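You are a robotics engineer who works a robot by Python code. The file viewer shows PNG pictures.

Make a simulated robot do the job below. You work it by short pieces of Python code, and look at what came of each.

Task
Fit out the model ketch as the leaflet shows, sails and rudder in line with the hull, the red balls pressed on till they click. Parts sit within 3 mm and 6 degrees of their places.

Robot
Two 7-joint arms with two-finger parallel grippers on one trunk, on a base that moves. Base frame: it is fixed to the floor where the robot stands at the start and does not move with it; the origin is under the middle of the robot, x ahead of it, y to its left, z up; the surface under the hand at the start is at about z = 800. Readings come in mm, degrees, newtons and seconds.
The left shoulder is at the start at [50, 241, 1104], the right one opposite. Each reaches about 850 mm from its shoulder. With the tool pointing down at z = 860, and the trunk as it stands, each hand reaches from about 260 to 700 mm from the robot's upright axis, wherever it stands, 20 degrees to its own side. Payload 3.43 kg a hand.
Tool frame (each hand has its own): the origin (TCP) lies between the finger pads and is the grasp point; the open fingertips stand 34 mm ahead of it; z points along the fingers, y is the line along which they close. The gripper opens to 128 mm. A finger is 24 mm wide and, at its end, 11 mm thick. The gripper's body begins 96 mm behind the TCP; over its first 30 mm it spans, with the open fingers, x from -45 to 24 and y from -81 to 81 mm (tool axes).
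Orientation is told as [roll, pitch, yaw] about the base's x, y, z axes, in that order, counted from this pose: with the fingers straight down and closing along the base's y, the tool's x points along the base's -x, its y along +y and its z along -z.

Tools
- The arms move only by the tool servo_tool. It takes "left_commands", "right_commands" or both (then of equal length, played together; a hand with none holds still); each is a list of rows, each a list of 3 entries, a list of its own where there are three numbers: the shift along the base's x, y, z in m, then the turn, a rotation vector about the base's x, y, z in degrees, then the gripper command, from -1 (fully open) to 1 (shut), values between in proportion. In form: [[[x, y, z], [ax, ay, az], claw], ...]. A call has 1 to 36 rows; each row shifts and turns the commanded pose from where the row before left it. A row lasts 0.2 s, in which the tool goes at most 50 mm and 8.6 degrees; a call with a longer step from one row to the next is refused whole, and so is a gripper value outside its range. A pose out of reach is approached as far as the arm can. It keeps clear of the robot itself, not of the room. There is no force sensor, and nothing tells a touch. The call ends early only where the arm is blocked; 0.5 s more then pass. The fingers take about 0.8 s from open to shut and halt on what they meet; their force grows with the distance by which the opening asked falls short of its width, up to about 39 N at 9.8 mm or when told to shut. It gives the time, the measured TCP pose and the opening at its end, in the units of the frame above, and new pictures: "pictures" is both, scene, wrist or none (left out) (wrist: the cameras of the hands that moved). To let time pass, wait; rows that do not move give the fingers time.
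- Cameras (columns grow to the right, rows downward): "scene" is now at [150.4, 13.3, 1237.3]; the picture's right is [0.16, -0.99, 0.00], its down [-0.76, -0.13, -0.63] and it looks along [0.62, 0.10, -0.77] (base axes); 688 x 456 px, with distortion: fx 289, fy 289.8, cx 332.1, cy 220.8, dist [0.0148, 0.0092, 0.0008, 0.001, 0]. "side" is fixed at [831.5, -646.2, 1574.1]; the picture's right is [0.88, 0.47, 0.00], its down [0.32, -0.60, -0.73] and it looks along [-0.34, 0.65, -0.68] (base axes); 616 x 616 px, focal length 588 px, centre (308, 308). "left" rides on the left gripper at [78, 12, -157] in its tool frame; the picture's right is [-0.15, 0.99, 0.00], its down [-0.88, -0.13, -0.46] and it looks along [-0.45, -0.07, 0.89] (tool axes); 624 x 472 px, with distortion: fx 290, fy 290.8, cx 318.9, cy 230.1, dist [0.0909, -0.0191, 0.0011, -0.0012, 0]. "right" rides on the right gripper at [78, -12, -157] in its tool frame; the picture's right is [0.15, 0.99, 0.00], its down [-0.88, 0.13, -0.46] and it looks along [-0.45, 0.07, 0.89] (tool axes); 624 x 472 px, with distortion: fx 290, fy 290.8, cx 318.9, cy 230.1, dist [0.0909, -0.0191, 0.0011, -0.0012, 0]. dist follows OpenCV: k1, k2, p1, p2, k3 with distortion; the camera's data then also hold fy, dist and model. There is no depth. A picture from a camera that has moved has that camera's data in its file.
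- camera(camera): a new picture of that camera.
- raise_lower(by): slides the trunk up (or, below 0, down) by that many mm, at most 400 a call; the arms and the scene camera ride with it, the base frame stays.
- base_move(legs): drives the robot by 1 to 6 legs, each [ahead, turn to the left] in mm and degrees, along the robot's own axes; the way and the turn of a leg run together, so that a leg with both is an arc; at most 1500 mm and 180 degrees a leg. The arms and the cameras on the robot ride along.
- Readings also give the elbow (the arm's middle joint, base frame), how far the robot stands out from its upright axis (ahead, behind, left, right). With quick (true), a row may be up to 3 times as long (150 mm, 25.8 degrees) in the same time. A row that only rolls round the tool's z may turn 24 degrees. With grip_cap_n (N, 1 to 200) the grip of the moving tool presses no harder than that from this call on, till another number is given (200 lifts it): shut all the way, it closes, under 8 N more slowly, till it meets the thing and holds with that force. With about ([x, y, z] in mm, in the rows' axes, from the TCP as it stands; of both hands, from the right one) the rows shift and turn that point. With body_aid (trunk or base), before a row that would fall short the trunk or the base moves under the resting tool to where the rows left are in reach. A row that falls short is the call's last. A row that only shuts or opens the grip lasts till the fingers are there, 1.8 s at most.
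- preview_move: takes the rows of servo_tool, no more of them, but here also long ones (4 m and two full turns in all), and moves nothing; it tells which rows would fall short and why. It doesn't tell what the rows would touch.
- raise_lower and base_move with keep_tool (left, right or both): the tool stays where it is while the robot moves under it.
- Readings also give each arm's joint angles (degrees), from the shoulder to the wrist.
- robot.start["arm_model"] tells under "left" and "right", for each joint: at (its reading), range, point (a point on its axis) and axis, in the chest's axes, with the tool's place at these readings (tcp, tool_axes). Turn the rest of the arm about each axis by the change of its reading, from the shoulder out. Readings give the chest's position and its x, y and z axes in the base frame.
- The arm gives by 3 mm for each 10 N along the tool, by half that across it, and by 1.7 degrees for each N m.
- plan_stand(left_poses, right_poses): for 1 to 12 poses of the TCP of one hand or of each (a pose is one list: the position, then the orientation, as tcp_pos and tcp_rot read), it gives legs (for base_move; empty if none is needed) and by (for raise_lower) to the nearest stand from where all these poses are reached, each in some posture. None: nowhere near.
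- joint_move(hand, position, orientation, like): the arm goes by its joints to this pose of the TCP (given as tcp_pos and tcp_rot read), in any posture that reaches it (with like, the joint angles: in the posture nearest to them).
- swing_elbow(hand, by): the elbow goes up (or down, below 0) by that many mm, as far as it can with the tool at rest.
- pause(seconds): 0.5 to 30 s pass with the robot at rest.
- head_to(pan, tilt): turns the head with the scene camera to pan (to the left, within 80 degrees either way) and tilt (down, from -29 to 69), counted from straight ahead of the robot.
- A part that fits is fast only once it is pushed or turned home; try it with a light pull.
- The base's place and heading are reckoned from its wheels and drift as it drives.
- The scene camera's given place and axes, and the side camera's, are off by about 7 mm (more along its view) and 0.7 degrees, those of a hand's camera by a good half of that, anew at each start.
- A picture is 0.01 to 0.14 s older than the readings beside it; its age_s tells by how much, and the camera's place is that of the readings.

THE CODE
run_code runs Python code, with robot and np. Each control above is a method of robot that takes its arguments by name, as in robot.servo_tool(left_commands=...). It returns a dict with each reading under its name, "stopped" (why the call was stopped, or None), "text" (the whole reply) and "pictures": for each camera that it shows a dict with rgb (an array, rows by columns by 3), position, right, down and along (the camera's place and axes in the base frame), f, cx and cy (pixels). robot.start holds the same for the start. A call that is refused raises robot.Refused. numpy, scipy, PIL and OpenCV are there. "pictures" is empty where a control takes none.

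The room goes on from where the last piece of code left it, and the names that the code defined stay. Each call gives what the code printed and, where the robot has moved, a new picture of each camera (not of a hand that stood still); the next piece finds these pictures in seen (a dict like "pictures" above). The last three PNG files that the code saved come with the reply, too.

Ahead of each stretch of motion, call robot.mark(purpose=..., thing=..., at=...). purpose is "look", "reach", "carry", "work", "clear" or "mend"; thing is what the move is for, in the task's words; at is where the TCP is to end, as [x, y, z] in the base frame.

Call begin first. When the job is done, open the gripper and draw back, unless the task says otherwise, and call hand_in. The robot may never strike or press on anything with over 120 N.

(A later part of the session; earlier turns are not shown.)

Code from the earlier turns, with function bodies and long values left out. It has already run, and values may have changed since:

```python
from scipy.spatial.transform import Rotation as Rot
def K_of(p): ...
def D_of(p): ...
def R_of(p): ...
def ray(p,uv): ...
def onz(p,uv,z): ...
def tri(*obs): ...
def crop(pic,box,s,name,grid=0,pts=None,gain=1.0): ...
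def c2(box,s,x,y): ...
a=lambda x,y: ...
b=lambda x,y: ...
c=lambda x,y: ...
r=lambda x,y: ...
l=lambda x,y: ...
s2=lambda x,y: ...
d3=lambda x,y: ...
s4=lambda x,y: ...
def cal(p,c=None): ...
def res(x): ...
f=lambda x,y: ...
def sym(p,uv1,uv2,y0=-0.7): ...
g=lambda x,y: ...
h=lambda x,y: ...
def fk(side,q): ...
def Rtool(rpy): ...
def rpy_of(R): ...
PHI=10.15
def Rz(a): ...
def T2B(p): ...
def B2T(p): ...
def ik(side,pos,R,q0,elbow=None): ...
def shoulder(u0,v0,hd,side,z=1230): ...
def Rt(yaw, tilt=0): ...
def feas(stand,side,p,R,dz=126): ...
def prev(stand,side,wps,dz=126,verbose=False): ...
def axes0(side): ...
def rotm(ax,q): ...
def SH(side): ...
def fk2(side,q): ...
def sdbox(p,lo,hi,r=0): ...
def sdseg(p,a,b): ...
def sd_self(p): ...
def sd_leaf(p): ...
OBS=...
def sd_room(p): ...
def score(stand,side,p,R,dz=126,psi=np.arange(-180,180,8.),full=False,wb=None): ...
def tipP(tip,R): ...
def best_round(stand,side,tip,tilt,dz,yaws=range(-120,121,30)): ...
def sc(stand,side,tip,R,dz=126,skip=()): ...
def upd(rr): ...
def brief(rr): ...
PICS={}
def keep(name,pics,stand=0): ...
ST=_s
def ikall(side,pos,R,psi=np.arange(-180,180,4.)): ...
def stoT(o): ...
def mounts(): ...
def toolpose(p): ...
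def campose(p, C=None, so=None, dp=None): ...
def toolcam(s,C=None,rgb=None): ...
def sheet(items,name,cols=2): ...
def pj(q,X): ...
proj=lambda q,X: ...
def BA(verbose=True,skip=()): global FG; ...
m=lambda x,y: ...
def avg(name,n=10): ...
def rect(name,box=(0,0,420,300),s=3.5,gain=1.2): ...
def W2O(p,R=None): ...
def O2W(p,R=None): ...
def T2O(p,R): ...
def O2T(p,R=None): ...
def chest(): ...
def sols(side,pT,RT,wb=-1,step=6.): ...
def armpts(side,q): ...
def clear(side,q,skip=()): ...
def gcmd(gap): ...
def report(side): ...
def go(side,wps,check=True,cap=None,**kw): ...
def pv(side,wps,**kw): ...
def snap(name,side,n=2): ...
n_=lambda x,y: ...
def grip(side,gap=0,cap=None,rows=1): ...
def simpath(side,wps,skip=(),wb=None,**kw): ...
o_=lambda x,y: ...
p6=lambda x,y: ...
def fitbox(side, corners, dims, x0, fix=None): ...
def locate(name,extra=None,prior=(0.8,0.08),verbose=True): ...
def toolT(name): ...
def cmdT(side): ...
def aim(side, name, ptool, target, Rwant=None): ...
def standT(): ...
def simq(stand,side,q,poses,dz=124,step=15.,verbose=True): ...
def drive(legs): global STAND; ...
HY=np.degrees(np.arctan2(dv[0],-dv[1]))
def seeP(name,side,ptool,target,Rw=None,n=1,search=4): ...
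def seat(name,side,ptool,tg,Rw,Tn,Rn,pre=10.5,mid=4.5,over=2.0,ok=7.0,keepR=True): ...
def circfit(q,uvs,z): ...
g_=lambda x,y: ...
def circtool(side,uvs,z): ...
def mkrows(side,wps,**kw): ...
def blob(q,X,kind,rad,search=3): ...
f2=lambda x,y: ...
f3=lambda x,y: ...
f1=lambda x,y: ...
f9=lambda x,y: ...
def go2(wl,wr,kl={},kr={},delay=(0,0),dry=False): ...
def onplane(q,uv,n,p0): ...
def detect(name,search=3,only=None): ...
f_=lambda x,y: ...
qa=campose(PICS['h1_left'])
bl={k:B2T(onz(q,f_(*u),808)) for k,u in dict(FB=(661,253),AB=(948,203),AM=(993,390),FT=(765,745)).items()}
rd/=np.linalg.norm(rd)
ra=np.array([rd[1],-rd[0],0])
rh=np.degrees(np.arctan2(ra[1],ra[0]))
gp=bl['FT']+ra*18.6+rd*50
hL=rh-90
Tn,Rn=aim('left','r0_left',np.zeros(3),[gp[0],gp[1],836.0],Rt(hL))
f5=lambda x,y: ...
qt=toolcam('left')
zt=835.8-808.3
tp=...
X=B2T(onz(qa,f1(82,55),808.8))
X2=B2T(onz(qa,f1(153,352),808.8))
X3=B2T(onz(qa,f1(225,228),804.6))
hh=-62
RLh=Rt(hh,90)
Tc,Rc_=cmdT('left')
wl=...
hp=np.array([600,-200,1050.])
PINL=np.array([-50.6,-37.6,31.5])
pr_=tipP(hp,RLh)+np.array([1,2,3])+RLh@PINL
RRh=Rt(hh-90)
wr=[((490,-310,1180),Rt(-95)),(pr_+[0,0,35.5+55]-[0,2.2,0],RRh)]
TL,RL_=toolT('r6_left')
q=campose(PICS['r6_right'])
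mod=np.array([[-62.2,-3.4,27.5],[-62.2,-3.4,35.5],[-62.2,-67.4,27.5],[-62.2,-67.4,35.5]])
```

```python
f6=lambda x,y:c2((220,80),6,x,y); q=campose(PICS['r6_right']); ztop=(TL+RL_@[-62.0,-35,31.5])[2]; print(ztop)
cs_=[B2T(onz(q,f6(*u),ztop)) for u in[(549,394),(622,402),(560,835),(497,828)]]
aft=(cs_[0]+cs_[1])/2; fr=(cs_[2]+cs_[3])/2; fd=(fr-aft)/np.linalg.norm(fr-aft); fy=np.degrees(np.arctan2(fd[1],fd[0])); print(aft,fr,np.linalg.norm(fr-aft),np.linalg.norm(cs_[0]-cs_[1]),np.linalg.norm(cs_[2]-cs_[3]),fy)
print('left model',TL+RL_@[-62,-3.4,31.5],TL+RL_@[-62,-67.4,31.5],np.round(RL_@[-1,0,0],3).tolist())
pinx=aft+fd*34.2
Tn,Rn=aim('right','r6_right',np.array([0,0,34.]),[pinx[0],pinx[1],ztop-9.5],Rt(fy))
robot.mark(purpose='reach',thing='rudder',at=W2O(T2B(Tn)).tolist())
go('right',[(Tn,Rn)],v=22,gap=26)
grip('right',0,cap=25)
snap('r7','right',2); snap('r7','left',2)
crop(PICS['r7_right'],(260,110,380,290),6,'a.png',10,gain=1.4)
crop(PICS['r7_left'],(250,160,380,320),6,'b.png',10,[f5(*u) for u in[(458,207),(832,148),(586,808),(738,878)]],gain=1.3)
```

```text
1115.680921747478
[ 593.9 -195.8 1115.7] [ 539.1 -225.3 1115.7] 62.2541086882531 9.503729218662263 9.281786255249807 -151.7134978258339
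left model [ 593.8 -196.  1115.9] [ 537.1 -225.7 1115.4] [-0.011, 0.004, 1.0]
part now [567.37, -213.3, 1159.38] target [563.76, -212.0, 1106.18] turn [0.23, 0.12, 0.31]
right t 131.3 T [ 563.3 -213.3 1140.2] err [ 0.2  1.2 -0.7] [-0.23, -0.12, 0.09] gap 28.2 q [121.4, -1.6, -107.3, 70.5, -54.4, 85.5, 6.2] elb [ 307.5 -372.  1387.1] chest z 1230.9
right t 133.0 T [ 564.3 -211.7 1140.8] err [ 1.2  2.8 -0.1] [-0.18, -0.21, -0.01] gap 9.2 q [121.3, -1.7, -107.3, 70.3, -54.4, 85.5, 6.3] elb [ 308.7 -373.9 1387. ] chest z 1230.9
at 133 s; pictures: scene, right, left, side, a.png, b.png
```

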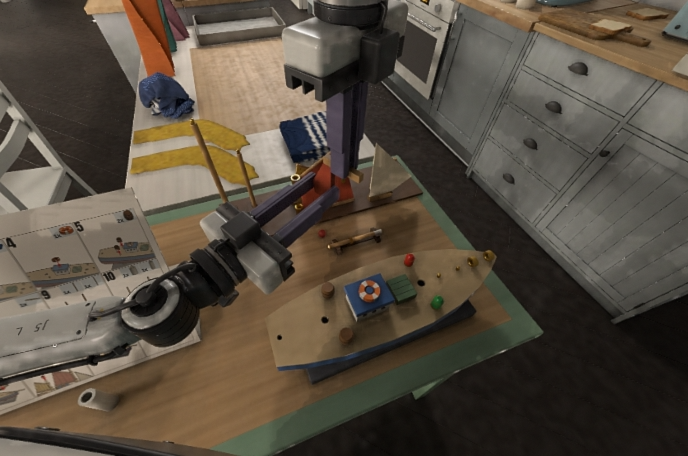

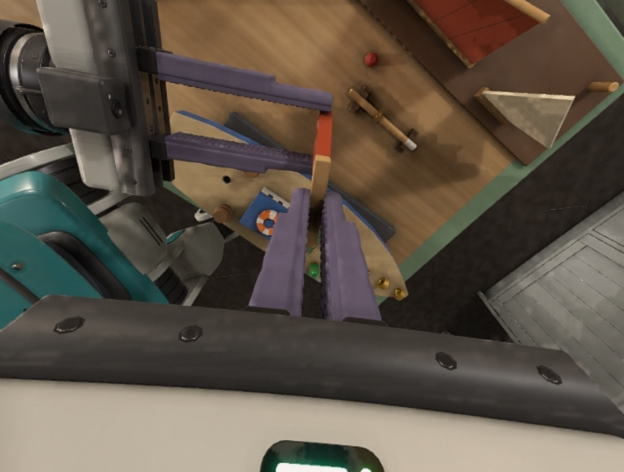

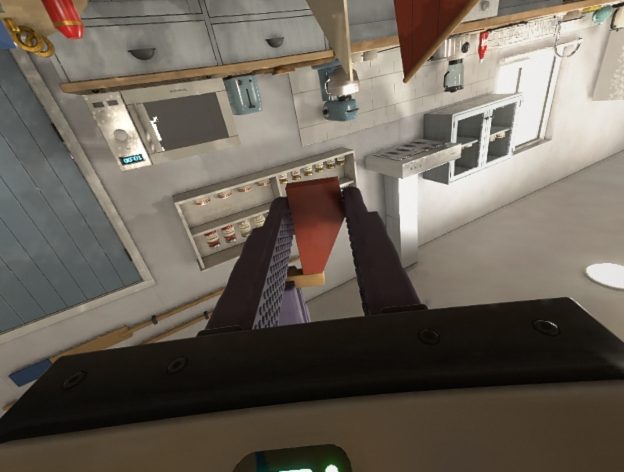

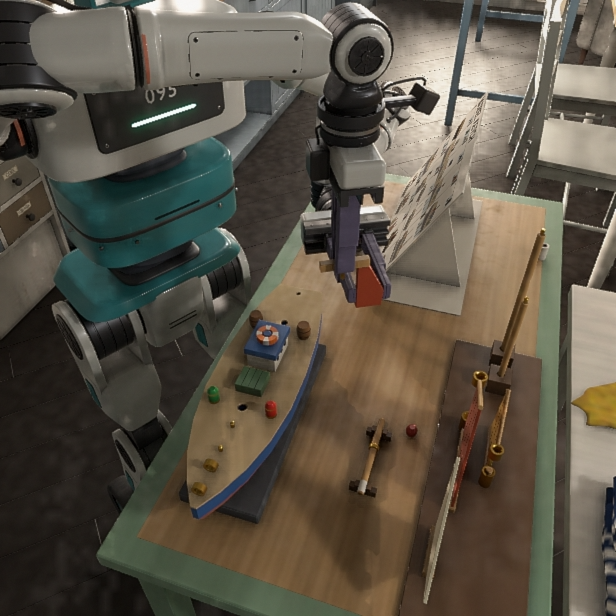

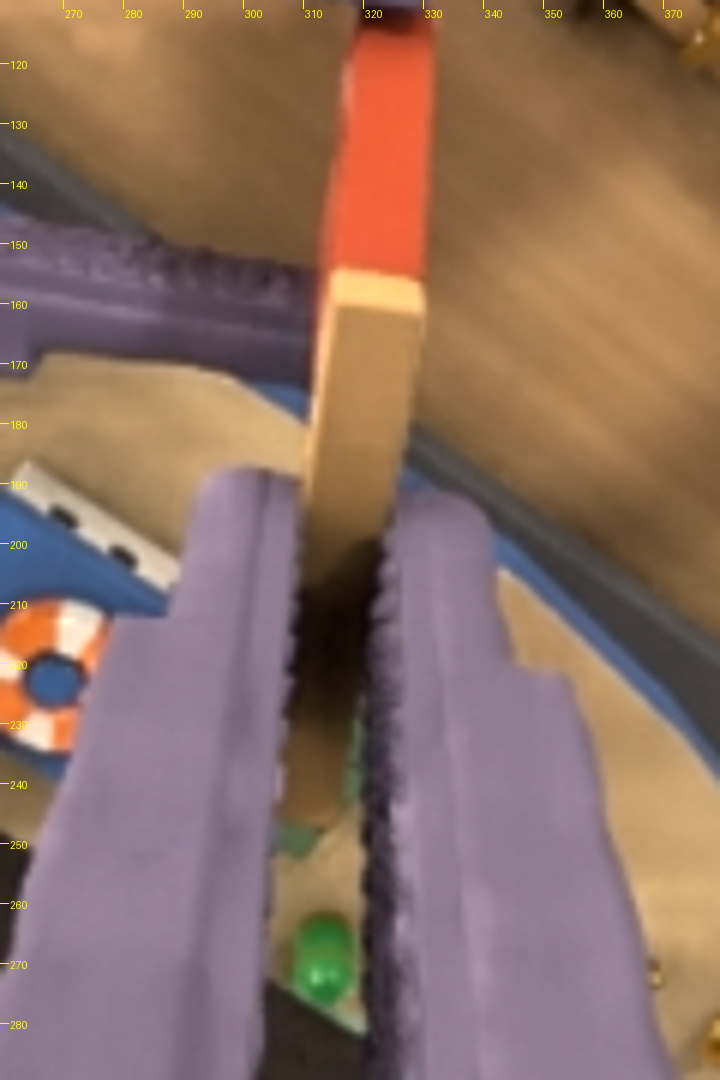

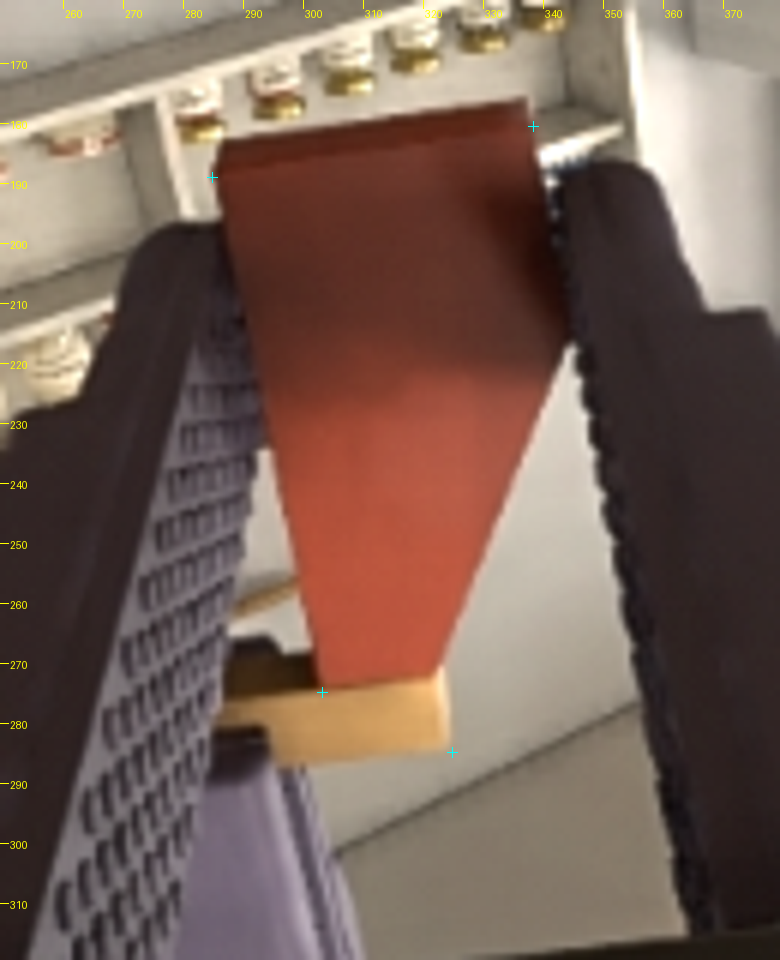

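```python
import inspect
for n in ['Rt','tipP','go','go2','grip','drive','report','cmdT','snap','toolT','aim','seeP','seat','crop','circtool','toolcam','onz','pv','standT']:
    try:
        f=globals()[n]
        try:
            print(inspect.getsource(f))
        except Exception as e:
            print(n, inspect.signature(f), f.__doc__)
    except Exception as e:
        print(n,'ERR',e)
report('left'); report('right')
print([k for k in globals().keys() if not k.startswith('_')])
```

```text
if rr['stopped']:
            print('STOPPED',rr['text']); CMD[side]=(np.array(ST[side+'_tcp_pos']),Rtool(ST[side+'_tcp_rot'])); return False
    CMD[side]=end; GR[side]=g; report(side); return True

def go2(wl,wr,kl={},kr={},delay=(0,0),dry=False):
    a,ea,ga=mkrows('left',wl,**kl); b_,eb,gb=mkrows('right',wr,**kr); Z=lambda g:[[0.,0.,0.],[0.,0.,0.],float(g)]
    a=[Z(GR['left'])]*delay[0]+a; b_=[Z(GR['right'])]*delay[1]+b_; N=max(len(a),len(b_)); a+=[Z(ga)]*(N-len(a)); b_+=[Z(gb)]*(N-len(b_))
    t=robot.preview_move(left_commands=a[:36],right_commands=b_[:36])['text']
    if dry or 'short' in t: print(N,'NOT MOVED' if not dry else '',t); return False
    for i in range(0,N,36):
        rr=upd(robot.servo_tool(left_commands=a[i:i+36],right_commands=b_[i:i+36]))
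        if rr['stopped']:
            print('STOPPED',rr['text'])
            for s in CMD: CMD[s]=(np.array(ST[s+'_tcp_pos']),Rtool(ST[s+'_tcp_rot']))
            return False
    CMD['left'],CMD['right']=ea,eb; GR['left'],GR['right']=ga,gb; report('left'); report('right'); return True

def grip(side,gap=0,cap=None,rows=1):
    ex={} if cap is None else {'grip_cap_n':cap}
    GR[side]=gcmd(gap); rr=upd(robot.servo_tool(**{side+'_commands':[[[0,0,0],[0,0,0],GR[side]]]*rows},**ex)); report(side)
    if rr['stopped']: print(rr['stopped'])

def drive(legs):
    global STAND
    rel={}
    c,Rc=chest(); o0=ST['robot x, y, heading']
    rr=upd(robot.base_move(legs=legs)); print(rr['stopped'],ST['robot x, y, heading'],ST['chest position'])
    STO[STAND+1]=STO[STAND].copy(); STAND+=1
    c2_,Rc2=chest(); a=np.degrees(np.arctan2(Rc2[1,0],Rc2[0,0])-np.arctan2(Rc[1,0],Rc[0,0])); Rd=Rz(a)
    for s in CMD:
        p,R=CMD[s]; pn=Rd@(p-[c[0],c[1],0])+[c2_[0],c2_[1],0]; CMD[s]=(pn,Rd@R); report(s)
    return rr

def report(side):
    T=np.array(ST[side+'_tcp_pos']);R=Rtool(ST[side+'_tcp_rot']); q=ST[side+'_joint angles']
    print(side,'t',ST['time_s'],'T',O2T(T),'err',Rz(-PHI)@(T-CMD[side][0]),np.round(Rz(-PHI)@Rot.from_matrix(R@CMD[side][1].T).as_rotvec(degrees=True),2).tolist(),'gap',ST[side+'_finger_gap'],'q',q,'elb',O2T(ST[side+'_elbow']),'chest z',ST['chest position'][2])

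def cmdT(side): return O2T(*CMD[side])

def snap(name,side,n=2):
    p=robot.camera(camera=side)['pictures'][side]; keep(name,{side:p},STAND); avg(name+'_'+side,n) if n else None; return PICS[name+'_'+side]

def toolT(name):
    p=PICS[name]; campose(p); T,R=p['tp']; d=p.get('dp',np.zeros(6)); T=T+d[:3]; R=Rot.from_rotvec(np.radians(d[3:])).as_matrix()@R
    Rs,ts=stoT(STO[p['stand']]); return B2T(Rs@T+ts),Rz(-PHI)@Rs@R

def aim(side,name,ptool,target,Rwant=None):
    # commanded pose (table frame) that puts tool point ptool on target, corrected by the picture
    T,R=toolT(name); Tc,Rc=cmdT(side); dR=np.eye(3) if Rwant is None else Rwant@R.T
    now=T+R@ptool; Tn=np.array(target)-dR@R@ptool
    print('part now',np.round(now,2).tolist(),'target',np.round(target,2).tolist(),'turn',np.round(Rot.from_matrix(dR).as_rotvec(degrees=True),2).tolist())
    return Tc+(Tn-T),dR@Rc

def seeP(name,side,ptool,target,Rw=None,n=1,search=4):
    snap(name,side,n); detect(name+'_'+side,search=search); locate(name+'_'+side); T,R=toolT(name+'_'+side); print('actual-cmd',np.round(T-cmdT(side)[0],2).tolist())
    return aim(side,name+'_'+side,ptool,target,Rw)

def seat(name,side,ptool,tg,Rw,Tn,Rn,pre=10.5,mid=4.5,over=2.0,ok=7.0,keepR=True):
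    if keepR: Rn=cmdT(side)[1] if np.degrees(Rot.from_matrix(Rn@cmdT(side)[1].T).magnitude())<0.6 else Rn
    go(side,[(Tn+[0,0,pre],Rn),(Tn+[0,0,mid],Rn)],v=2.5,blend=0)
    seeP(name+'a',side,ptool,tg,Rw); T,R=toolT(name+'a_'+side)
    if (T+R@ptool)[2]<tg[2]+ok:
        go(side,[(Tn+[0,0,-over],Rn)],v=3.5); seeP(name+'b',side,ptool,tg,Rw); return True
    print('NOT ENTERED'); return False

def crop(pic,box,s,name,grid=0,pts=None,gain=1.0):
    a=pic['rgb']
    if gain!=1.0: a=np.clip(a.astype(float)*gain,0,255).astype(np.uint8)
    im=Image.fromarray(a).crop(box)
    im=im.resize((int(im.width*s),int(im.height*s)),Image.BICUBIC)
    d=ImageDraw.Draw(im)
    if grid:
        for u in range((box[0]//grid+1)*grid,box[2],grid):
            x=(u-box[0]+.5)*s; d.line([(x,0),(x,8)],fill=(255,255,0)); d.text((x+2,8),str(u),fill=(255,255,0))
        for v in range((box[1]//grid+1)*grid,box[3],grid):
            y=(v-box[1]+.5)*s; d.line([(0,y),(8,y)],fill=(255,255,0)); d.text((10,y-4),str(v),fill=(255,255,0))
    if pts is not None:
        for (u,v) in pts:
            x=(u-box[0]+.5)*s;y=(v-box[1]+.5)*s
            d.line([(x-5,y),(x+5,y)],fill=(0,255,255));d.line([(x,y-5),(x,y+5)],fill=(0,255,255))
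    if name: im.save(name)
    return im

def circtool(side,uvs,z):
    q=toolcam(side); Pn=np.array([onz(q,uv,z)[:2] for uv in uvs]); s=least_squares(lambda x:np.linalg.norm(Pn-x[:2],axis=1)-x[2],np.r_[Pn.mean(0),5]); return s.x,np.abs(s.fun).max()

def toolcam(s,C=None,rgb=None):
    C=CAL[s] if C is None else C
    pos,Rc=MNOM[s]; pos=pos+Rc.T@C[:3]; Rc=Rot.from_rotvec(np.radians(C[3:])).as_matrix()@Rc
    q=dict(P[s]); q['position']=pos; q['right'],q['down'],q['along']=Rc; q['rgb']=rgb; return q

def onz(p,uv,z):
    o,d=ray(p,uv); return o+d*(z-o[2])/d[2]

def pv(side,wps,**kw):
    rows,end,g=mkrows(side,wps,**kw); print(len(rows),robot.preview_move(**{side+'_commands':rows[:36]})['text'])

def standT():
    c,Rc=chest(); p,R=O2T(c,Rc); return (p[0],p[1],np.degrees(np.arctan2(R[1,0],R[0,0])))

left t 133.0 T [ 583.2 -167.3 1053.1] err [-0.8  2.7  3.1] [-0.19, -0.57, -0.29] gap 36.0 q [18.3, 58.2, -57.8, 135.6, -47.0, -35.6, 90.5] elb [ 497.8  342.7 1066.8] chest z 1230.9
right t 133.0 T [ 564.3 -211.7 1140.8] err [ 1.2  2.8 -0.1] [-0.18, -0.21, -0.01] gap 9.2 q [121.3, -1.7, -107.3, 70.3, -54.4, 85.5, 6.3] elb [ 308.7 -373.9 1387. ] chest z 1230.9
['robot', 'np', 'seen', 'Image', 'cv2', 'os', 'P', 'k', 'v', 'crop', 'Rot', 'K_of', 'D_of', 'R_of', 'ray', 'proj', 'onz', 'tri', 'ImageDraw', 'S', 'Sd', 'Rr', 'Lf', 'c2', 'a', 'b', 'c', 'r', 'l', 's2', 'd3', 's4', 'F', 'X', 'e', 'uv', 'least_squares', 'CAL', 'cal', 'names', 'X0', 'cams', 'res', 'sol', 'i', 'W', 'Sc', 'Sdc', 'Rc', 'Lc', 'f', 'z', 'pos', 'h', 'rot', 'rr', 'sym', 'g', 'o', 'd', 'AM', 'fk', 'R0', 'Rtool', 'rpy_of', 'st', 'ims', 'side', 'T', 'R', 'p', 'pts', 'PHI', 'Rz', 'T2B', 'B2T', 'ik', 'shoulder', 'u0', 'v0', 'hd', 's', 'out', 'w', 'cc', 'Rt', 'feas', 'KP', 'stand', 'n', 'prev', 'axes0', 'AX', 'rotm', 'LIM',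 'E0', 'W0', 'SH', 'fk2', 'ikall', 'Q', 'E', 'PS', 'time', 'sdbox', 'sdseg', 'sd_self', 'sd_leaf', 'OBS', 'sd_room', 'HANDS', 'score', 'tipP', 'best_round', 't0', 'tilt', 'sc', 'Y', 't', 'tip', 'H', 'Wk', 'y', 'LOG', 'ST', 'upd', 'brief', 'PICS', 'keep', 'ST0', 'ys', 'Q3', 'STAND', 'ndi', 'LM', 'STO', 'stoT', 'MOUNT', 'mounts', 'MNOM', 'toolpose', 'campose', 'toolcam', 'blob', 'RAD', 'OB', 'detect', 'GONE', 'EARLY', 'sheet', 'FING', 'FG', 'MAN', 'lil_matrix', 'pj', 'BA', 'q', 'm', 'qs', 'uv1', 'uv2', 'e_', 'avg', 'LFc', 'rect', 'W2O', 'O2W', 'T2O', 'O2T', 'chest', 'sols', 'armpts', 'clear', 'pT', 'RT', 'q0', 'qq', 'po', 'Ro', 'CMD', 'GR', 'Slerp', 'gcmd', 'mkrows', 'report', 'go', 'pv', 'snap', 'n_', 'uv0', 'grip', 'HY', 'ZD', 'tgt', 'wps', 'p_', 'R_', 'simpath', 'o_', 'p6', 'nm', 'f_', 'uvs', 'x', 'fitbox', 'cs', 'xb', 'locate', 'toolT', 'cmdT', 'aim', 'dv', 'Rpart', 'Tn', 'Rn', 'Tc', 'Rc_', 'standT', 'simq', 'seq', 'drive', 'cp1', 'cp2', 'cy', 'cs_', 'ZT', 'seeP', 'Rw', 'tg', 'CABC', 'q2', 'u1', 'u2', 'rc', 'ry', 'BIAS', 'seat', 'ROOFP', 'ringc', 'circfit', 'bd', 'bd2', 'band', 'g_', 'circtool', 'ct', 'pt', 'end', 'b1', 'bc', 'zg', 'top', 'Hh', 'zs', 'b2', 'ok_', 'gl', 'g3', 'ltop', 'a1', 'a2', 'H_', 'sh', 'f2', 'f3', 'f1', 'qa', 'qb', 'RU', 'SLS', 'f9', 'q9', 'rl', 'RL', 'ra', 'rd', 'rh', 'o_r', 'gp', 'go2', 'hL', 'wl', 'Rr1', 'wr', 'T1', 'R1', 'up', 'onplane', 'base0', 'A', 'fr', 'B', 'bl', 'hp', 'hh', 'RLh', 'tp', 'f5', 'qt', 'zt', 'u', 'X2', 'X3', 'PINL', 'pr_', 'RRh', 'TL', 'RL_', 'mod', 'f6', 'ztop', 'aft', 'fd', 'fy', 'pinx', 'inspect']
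at 133 s; pictures: none, as the robot has not moved
```

```python
print(OBS.keys())
pp=robot.camera(camera='side')['pictures']['side']; crop(pp,(0,0,616,616),1.6,'a.png')
pp=robot.camera(camera='scene')['pictures']['scene']; crop(pp,(0,0,688,456),1.6,'b.png')
crop(PICS['r7_right'],(0,0,624,472),1.6,'c.png')
```

```text
dict_keys(['leaf', 'table', 'hull', 'main', 'jib', 'mastL', 'mastS'])
at 133 s; pictures: a.png, b.png, c.png
```

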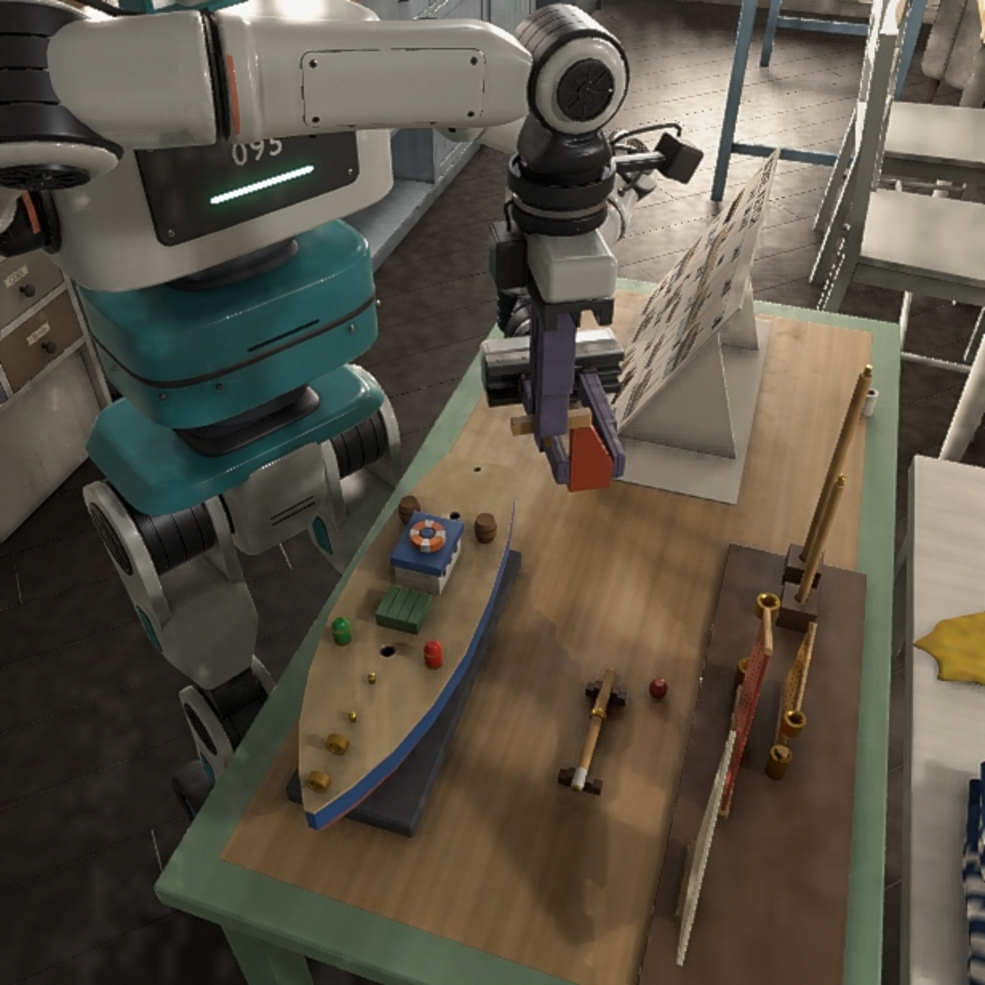

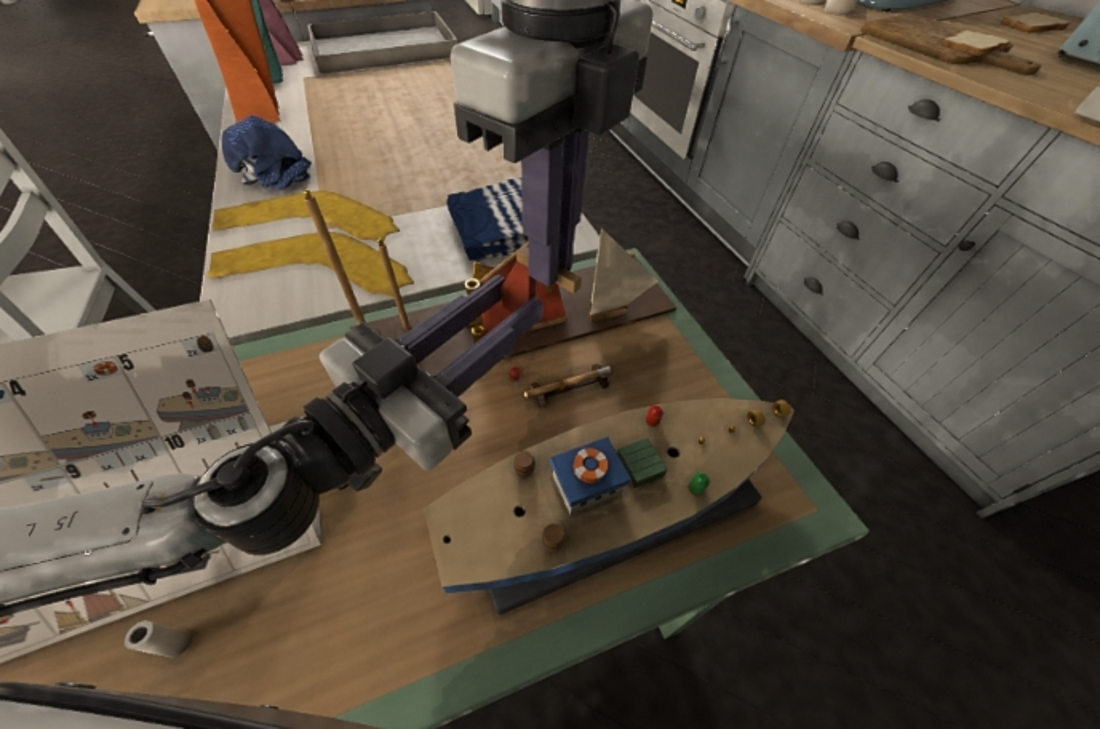

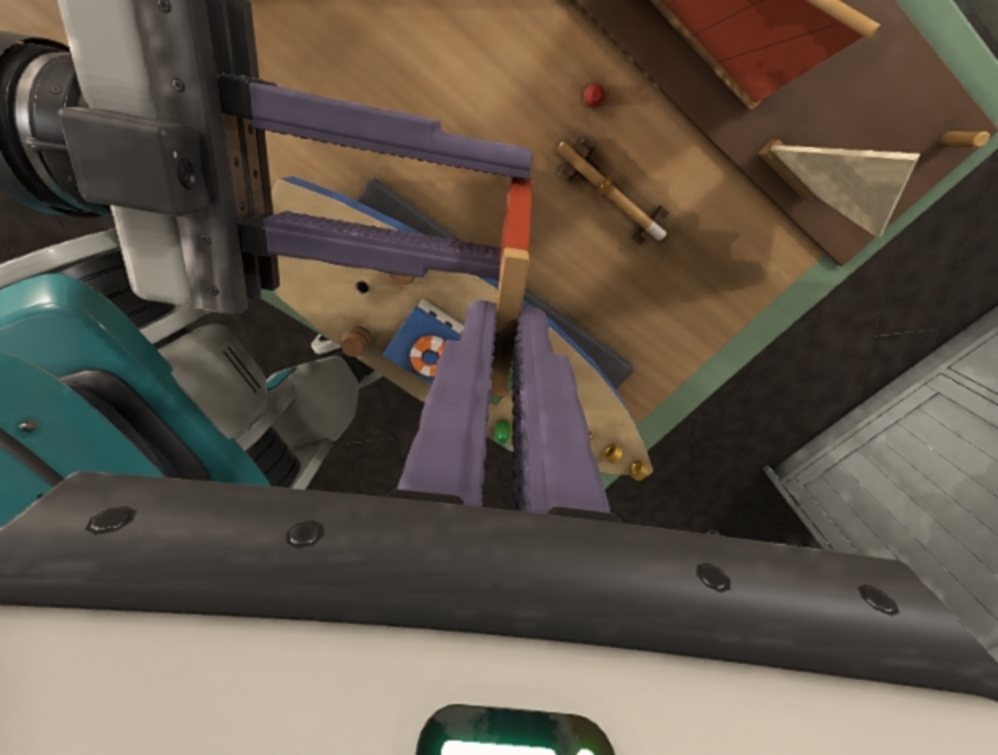

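```python
TL,RL_=cmdT('left'); print(TL,RL_[:,2])
Hs=standT(); print(Hs)
for hd in [-120,-90,-60,-30,0,30]:
  for tl in [0,15,30]:
    R=Rt(hd,tl)
    print(hd,tl,[round(score(Hs,'left',p,R,wb=-1)) for p in [(809,-21,1075),(809,-21,1130),(454.8,-319.5,1170),(454.8,-319.5,1230),(808,-83,1000),(454,-140,1090),(454,-140,1150),(600,120,1150)]])
crop(PICS['r7_right'],(260,110,360,260),6,'c.png')
```

```text
[ 584. -170. 1050.] [ 0.5 -0.9 -0. ]
(np.float64(145.23103748783893), np.float64(-23.38655801813597), np.float64(-31.019522297115902))
-120 0 [78, 70, 28, 24, 32, 74, 63, 29]
-120 15 [81, 69, 52, 48, 8, 54, 68, 3]
-120 30 [83, 69, 72, 69, -99, 38, 50, -99]
-90 0 [78, 70, 28, 24, 41, 74, 70, 29]
-90 15 [81, 90, 51, 49, 16, 39, 54, -99]
-90 30 [82, 111, 70, 69, -99, 7, 21, -99]
-60 0 [78, 70, 28, 24, 32, 65, 47, 29]
-60 15 [81, 97, 45, 43, 8, 35, 32, -99]
-60 30 [82, 131, 56, 57, -99, -99, 3, -99]
-30 0 [78, 70, 28, 24, 15, 49, 28, 29]
-30 15 [81, 92, 34, 33, 0, 25, -99, 5]
-30 30 [81, 114, 34, 37, 4, -99, -99, -99]
0 0 [78, 70, 28, 24, 4, 59, 40, 29]
0 15 [81, 89, 21, 20, 12, 35, 13, 22]
0 30 [81, 97, 12, 13, 31, -99, -99, -99]
30 0 [78, 70, 28, 24, 15, 74, 72, 29]
30 15 [79, 79, 10, 6, 37, 57, 57, 17]
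30 30 [81, 72, -99, -99, 60, 34, 30, 10]
at 133 s; pictures: c.png
```

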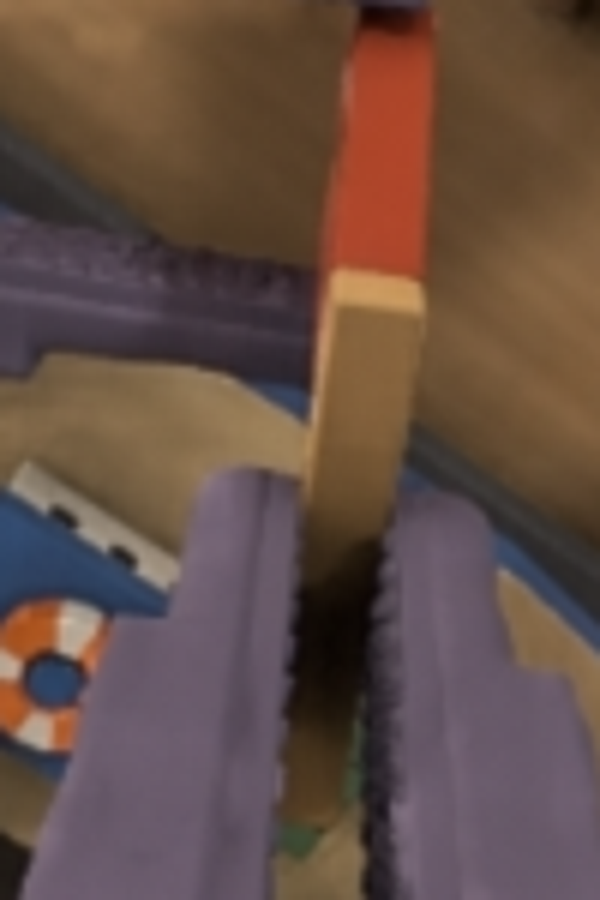

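```python
robot.mark(purpose='clear',thing='rudder',at=W2O(T2B(np.array([640,110,1160.]))).tolist())
grip('left',56)
snap('r8','right',4); snap('r8','left',4); report('right')
sheet([crop(PICS['r8_right'],(260,110,360,260),6,None),crop(PICS['r7_right'],(260,110,360,260),6,None)],'a.png')
crop(PICS['r8_left'],(0,0,624,472),1.8,'b.png')
print(PINL, pinx, ztop)
```

```text
left t 134.2 T [ 583.1 -167.3 1053.1] err [-0.9  2.7  3.1] [-0.21, -0.56, -0.09] gap 55.9 q [18.3, 58.2, -57.8, 135.6, -47.0, -35.6, 90.5] elb [ 497.8  342.7 1066.8] chest z 1230.9
right t 134.2 T [ 564.2 -211.8 1140.7] err [ 1.1  2.7 -0.2] [-0.05, -0.03, 0.09] gap 9.2 q [121.3, -1.7, -107.3, 70.3, -54.4, 85.5, 6.2] elb [ 308.7 -373.9 1387. ] chest z 1230.9
[-50.6 -37.6  31.5] [ 563.8 -212.  1115.7] 1115.680921747478
at 134 s; pictures: scene, left, side, a.png, b.png
```

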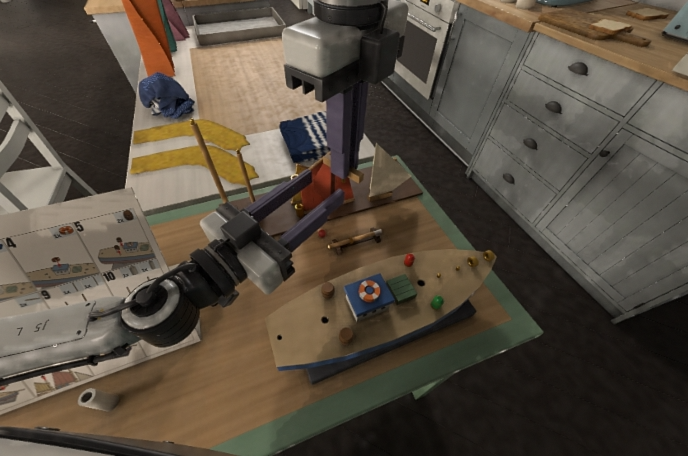

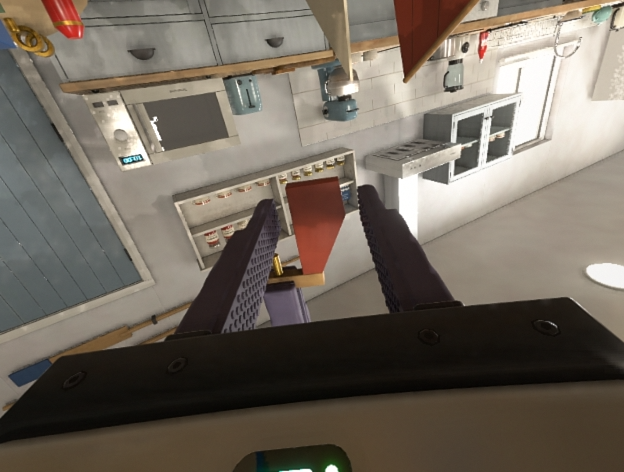

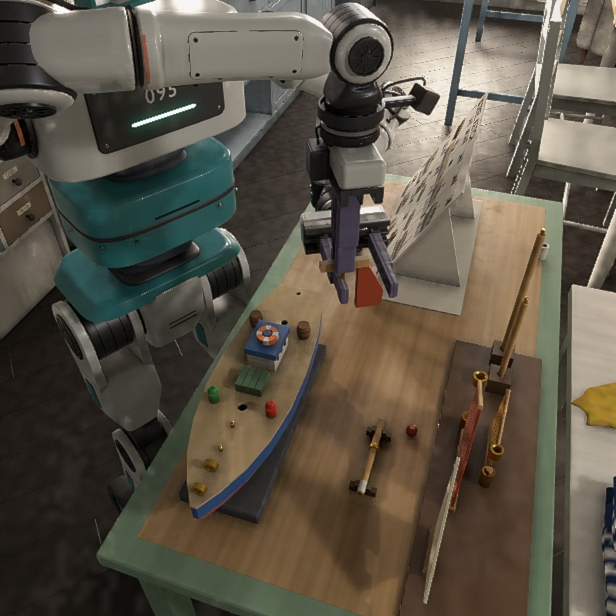

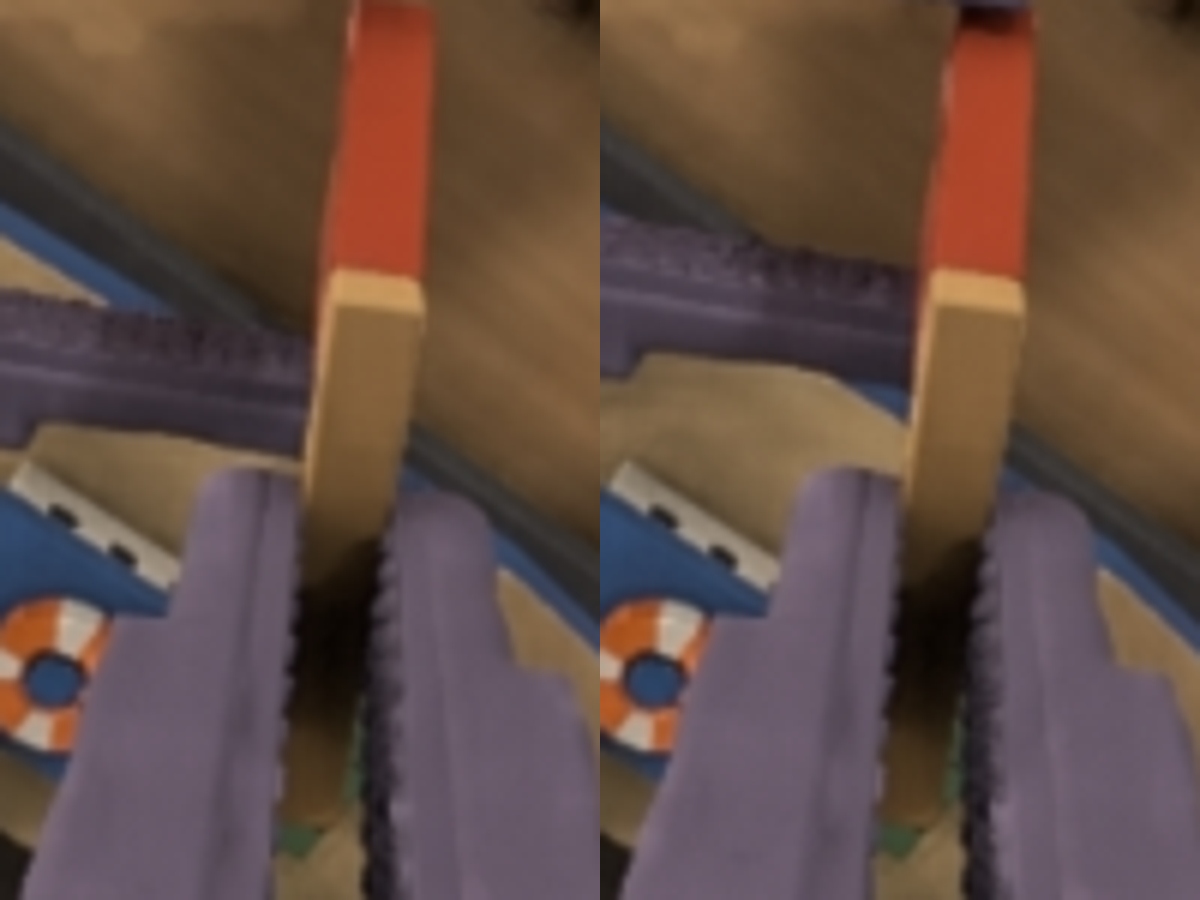

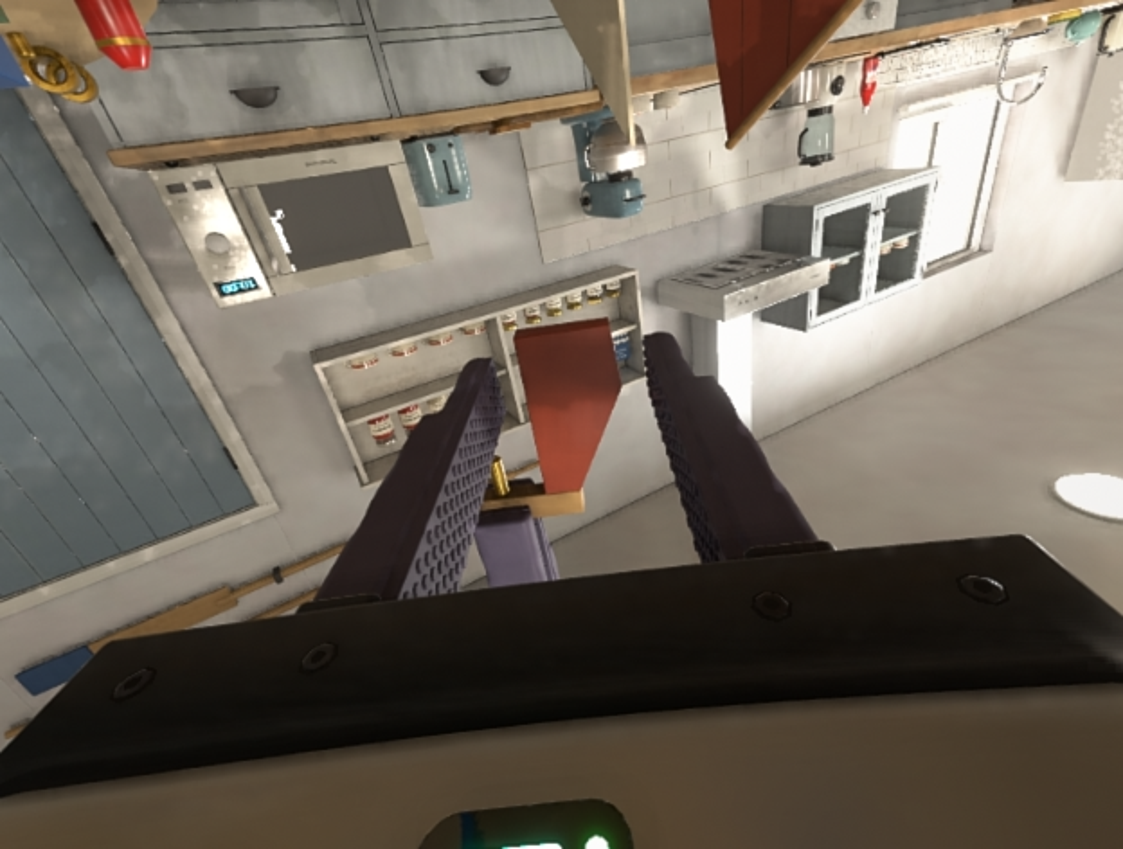

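```python
crop(PICS['r8_left'],(255,165,365,330),7,'a.png',gain=1.5)
crop(PICS['r8_left'],(260,245,335,305),14,'b.png',gain=1.6)
```

```text
at 134 s; pictures: a.png, b.png
```

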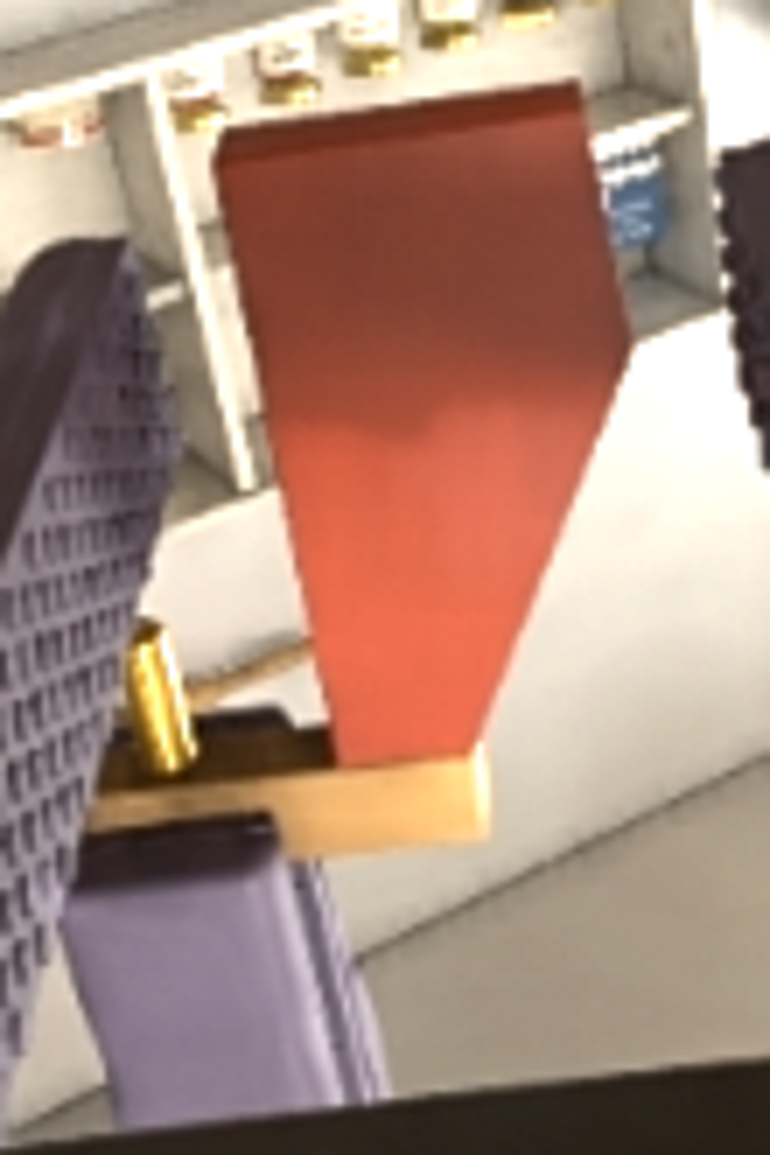

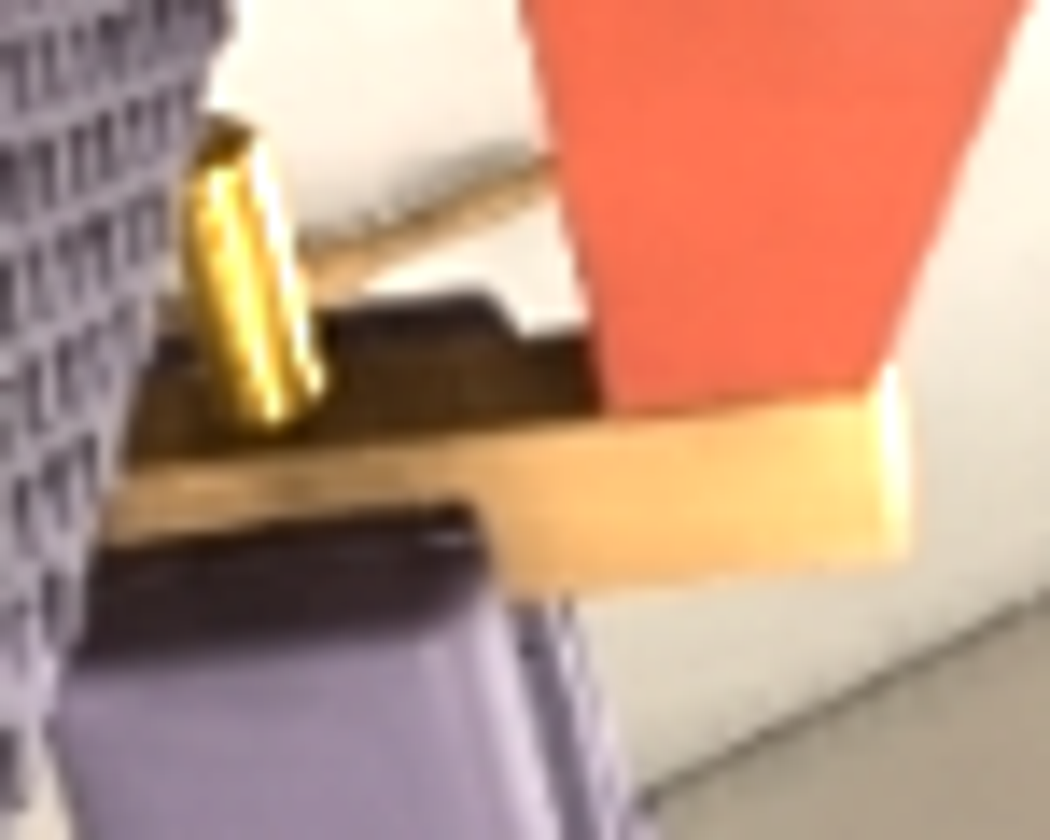

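```python
qL=campose(PICS['r8_left']); TR,RR_=toolT('r8_right'); TRb=T2B(TR); RRb=Rz(PHI)@RR_
tool=lambda X:RRb.T@(X-TRb)
B1=lambda x,y:c2((260,245),14,x,y); B0=lambda x,y:c2((255,165),7,x,y)
print('left cam in right tool',tool(qL['position']))
for nm,uv,yy in [('pin tip',B1(222,145),0),('pin base',B1(268,392),0),('til aft top near',B1(893,566),-4.75),('til aft bot near',B1(880,392),-4.75),('til bot near f',B1(130,470),-4.75),('blade fore top',B1(610,412),-3),('blade fore bot',B0(217,165),-3),('blade aft bot',B0(582,112),-3),('blade knee',B0(630,348),-3),('fing tip near',B1(478,503),-4.6),('fing far',B1(490,293),15)]:
    s_=np.sign(tool(qL['position'])[1])*-1
    X=onplane(qL,uv,RRb[:,1],TRb+RRb[:,1]*yy*s_); print(nm,np.round(tool(X),1).tolist())
q=toolcam('right'); A0=lambda x,y:c2((260,110),6,x,y)
for z in (23.5,25,26.5):
    print(z,[np.round(onz(q,A0(*uv),z),1).tolist() for uv in [(333,304),(424,313),(305,825)]],[np.round(onz(q,A0(*uv),z+11.5),1).tolist() for uv in [(335,270),(418,279)]])
qR=campose(PICS['r8_right'])
for nm,a_,b_ in [('aft top near',B1(893,566),A0(333,304)),('aft bot near',B1(885,392),A0(335,270))]:
    X,e=tri((qL,a_),(qR,b_)); print(nm,np.round(tool(X),1).tolist(),e)
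crop(PICS['r8_right'],(290,60,350,180),8,'a.png')
```

```text
left cam in right tool [  53.6 -183.1  166.4]
pin tip [1.5, 0.0, 54.8]
pin base [0.4, 0.0, 38.7]
til aft top near [33.2, -4.8, 25.2]
til aft bot near [34.3, -4.8, 36.9]
til bot near f [-6.7, -4.8, 38.2]
blade fore top [19.4, -3.0, 36.6]
blade fore bot [20.7, -3.0, 105.9]
blade aft bot [54.9, -3.0, 105.7]
blade knee [56.5, -3.0, 81.4]
fing tip near [11.4, -4.6, 32.9]
fing far [10.5, 15.0, 33.1]
23.5 [[33.8, -4.5, 23.5], [34.2, 4.8, 23.5], [-27.4, 0.6, 23.5]] [[34.6, -4.6, 35.0], [34.9, 4.4, 35.0]]
25 [[33.4, -4.5, 25.0], [33.9, 4.9, 25.0], [-28.3, 0.6, 25.0]] [[34.2, -4.5, 36.5], [34.6, 4.5, 36.5]]
26.5 [[33.1, -4.5, 26.5], [33.5, 5.0, 26.5], [-29.2, 0.7, 26.5]] [[33.9, -4.5, 38.0], [34.2, 4.6, 38.0]]
aft top near [33.3, -4.5, 25.1] [0.1 0.1]
aft bot near [34.4, -4.5, 36.6] [0.2 0.2]
at 134 s; pictures: a.png
```

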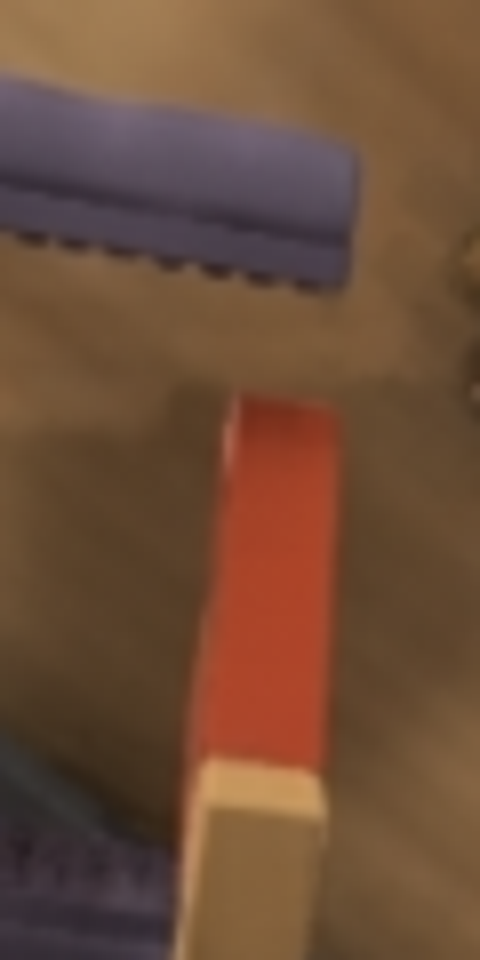

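```python
A1=lambda x,y:c2((290,60),8,x,y)
print([np.round(onz(q,A1(*uv),105.7),1).tolist() for uv in [(240,396),(338,405)]])
RUD_tip=np.array([1.0,0.1,54.8]); RUD_base=np.array([0.65,0.1,37.8])
Rpart=Rot.from_euler('y',1.2,degrees=True).as_matrix()   # part axes in tool frame
Rw=Rt(-90+HY)@Rpart.T
print(Rw@(RUD_tip-RUD_base))
hr=np.array([453.6,-64.6,904.9])
Tr=hr+[0,0,5]-Rw@RUD_tip; print(Tr)
zl=RL_[:,2]
wl=[(TL-zl*40+[0,0,6],RL_),(np.array([600,-95,1125.]),Rt(-70,62)),(np.array([720,0,1165.]),Rt(-85,25)),(np.array([809,25,1130.]),Rt(-90,15)),(np.array([809,20,1095.]),Rt(-90,15))]
simpath('left',wl); pv('left',wl)
wr=[(np.array([500,-120,1110.]),Rt(-110)),(Tr+[-0.5,0,85],Rw),(Tr+[-0.5,-1.0,10],Rw)]
simpath('right',wr,skip=('hull',)); pv('right',wr)
```

```text
[[55.1, -4.7, 105.7], [55.7, 5.4, 105.7]]
[  0.  -0. -17.]
[453.5 -64.5 964.7]
no ik [ 578.6 -119.4 1082.6]
no ik [ 587.6 -109.2 1100.4]
no ik [ 596.9  -98.7 1118. ]
[ 574.9 -152.6 1053. ] [ 17.   61.3 -58.6 138.2 -49.  -37.2  93. ] hull 58
[ 614.   -83.9 1129.7] [ -6.3 128.5  -2.3 140.3  -5.9  -4.7 118.4] leaf 119
[ 659.3  -48.1 1144.8] [ -4.8 137.8  -3.  123.8  -9.6  22.9 123.5] leaf 136
[ 704.6  -12.2 1159.9] [-11.9 144.1  -0.  105.1 -11.8  46.2 121.8] mastL 171
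[ 767.6   13.4 1146.3] [-26.2 146.7   3.9  85.1 -15.   60.  115.9] mastL 161
[ 808.8   22.1 1109.9] [-38.1 146.9   7.9  73.3 -18.2  63.7 112.4] mastL 130
[ 809.   20. 1095.] [-39.6 146.5   8.4  74.1 -18.7  61.7 112.5] mastL 116
[ 809.   20. 1095.] [-39.6 146.5   8.4  74.1 -18.7  61.7 112.5] mastL 116
16 left hand would fall short: row 3, 4, 5, 6 (row 3: joint 4 at its end (1 is at the shoulder); short by 23.0 mm and 8.0 degrees; another posture of the arm reaches the last pose; with body_aid the robot looks for a place from which the rows are in reach)
[ 557.6 -206.3 1138.2] [ 121.1   -1.3 -106.2   72.   -55.    85.5    4.4] main 285
[ 535.8 -173.6 1127.5] [ 121.5   -1.9 -104.3   78.6  -55.7   83.1   -3. ] main 282
[ 513.9 -140.8 1116.8] [ 121.6   -3.5 -102.3   83.9  -56.6   81.   -10.6] leaf 273
[ 487.8 -105.6 1094.4] [ 120.8   -6.3 -101.    89.5  -58.6   77.9  -16.9] leaf 259
[ 456.4  -68.6 1049.4] [ 118.1  -11.2 -101.5   95.3  -63.2   73.2  -21.2] leaf 220
[453.  -65.3 989.3] [ 112.8  -14.  -107.3   96.6  -69.2   67.3  -18.4] leaf 196
[453.  -65.5 974.7] [ 111.3  -14.6 -108.9   96.5  -70.7   65.9  -17.9] leaf 190
[453.  -65.5 974.7] [ 111.3  -14.6 -108.9   96.5  -70.7   65.9  -17.9] leaf 190
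13 every row is in reach
at 134 s; pictures: scene, side
```

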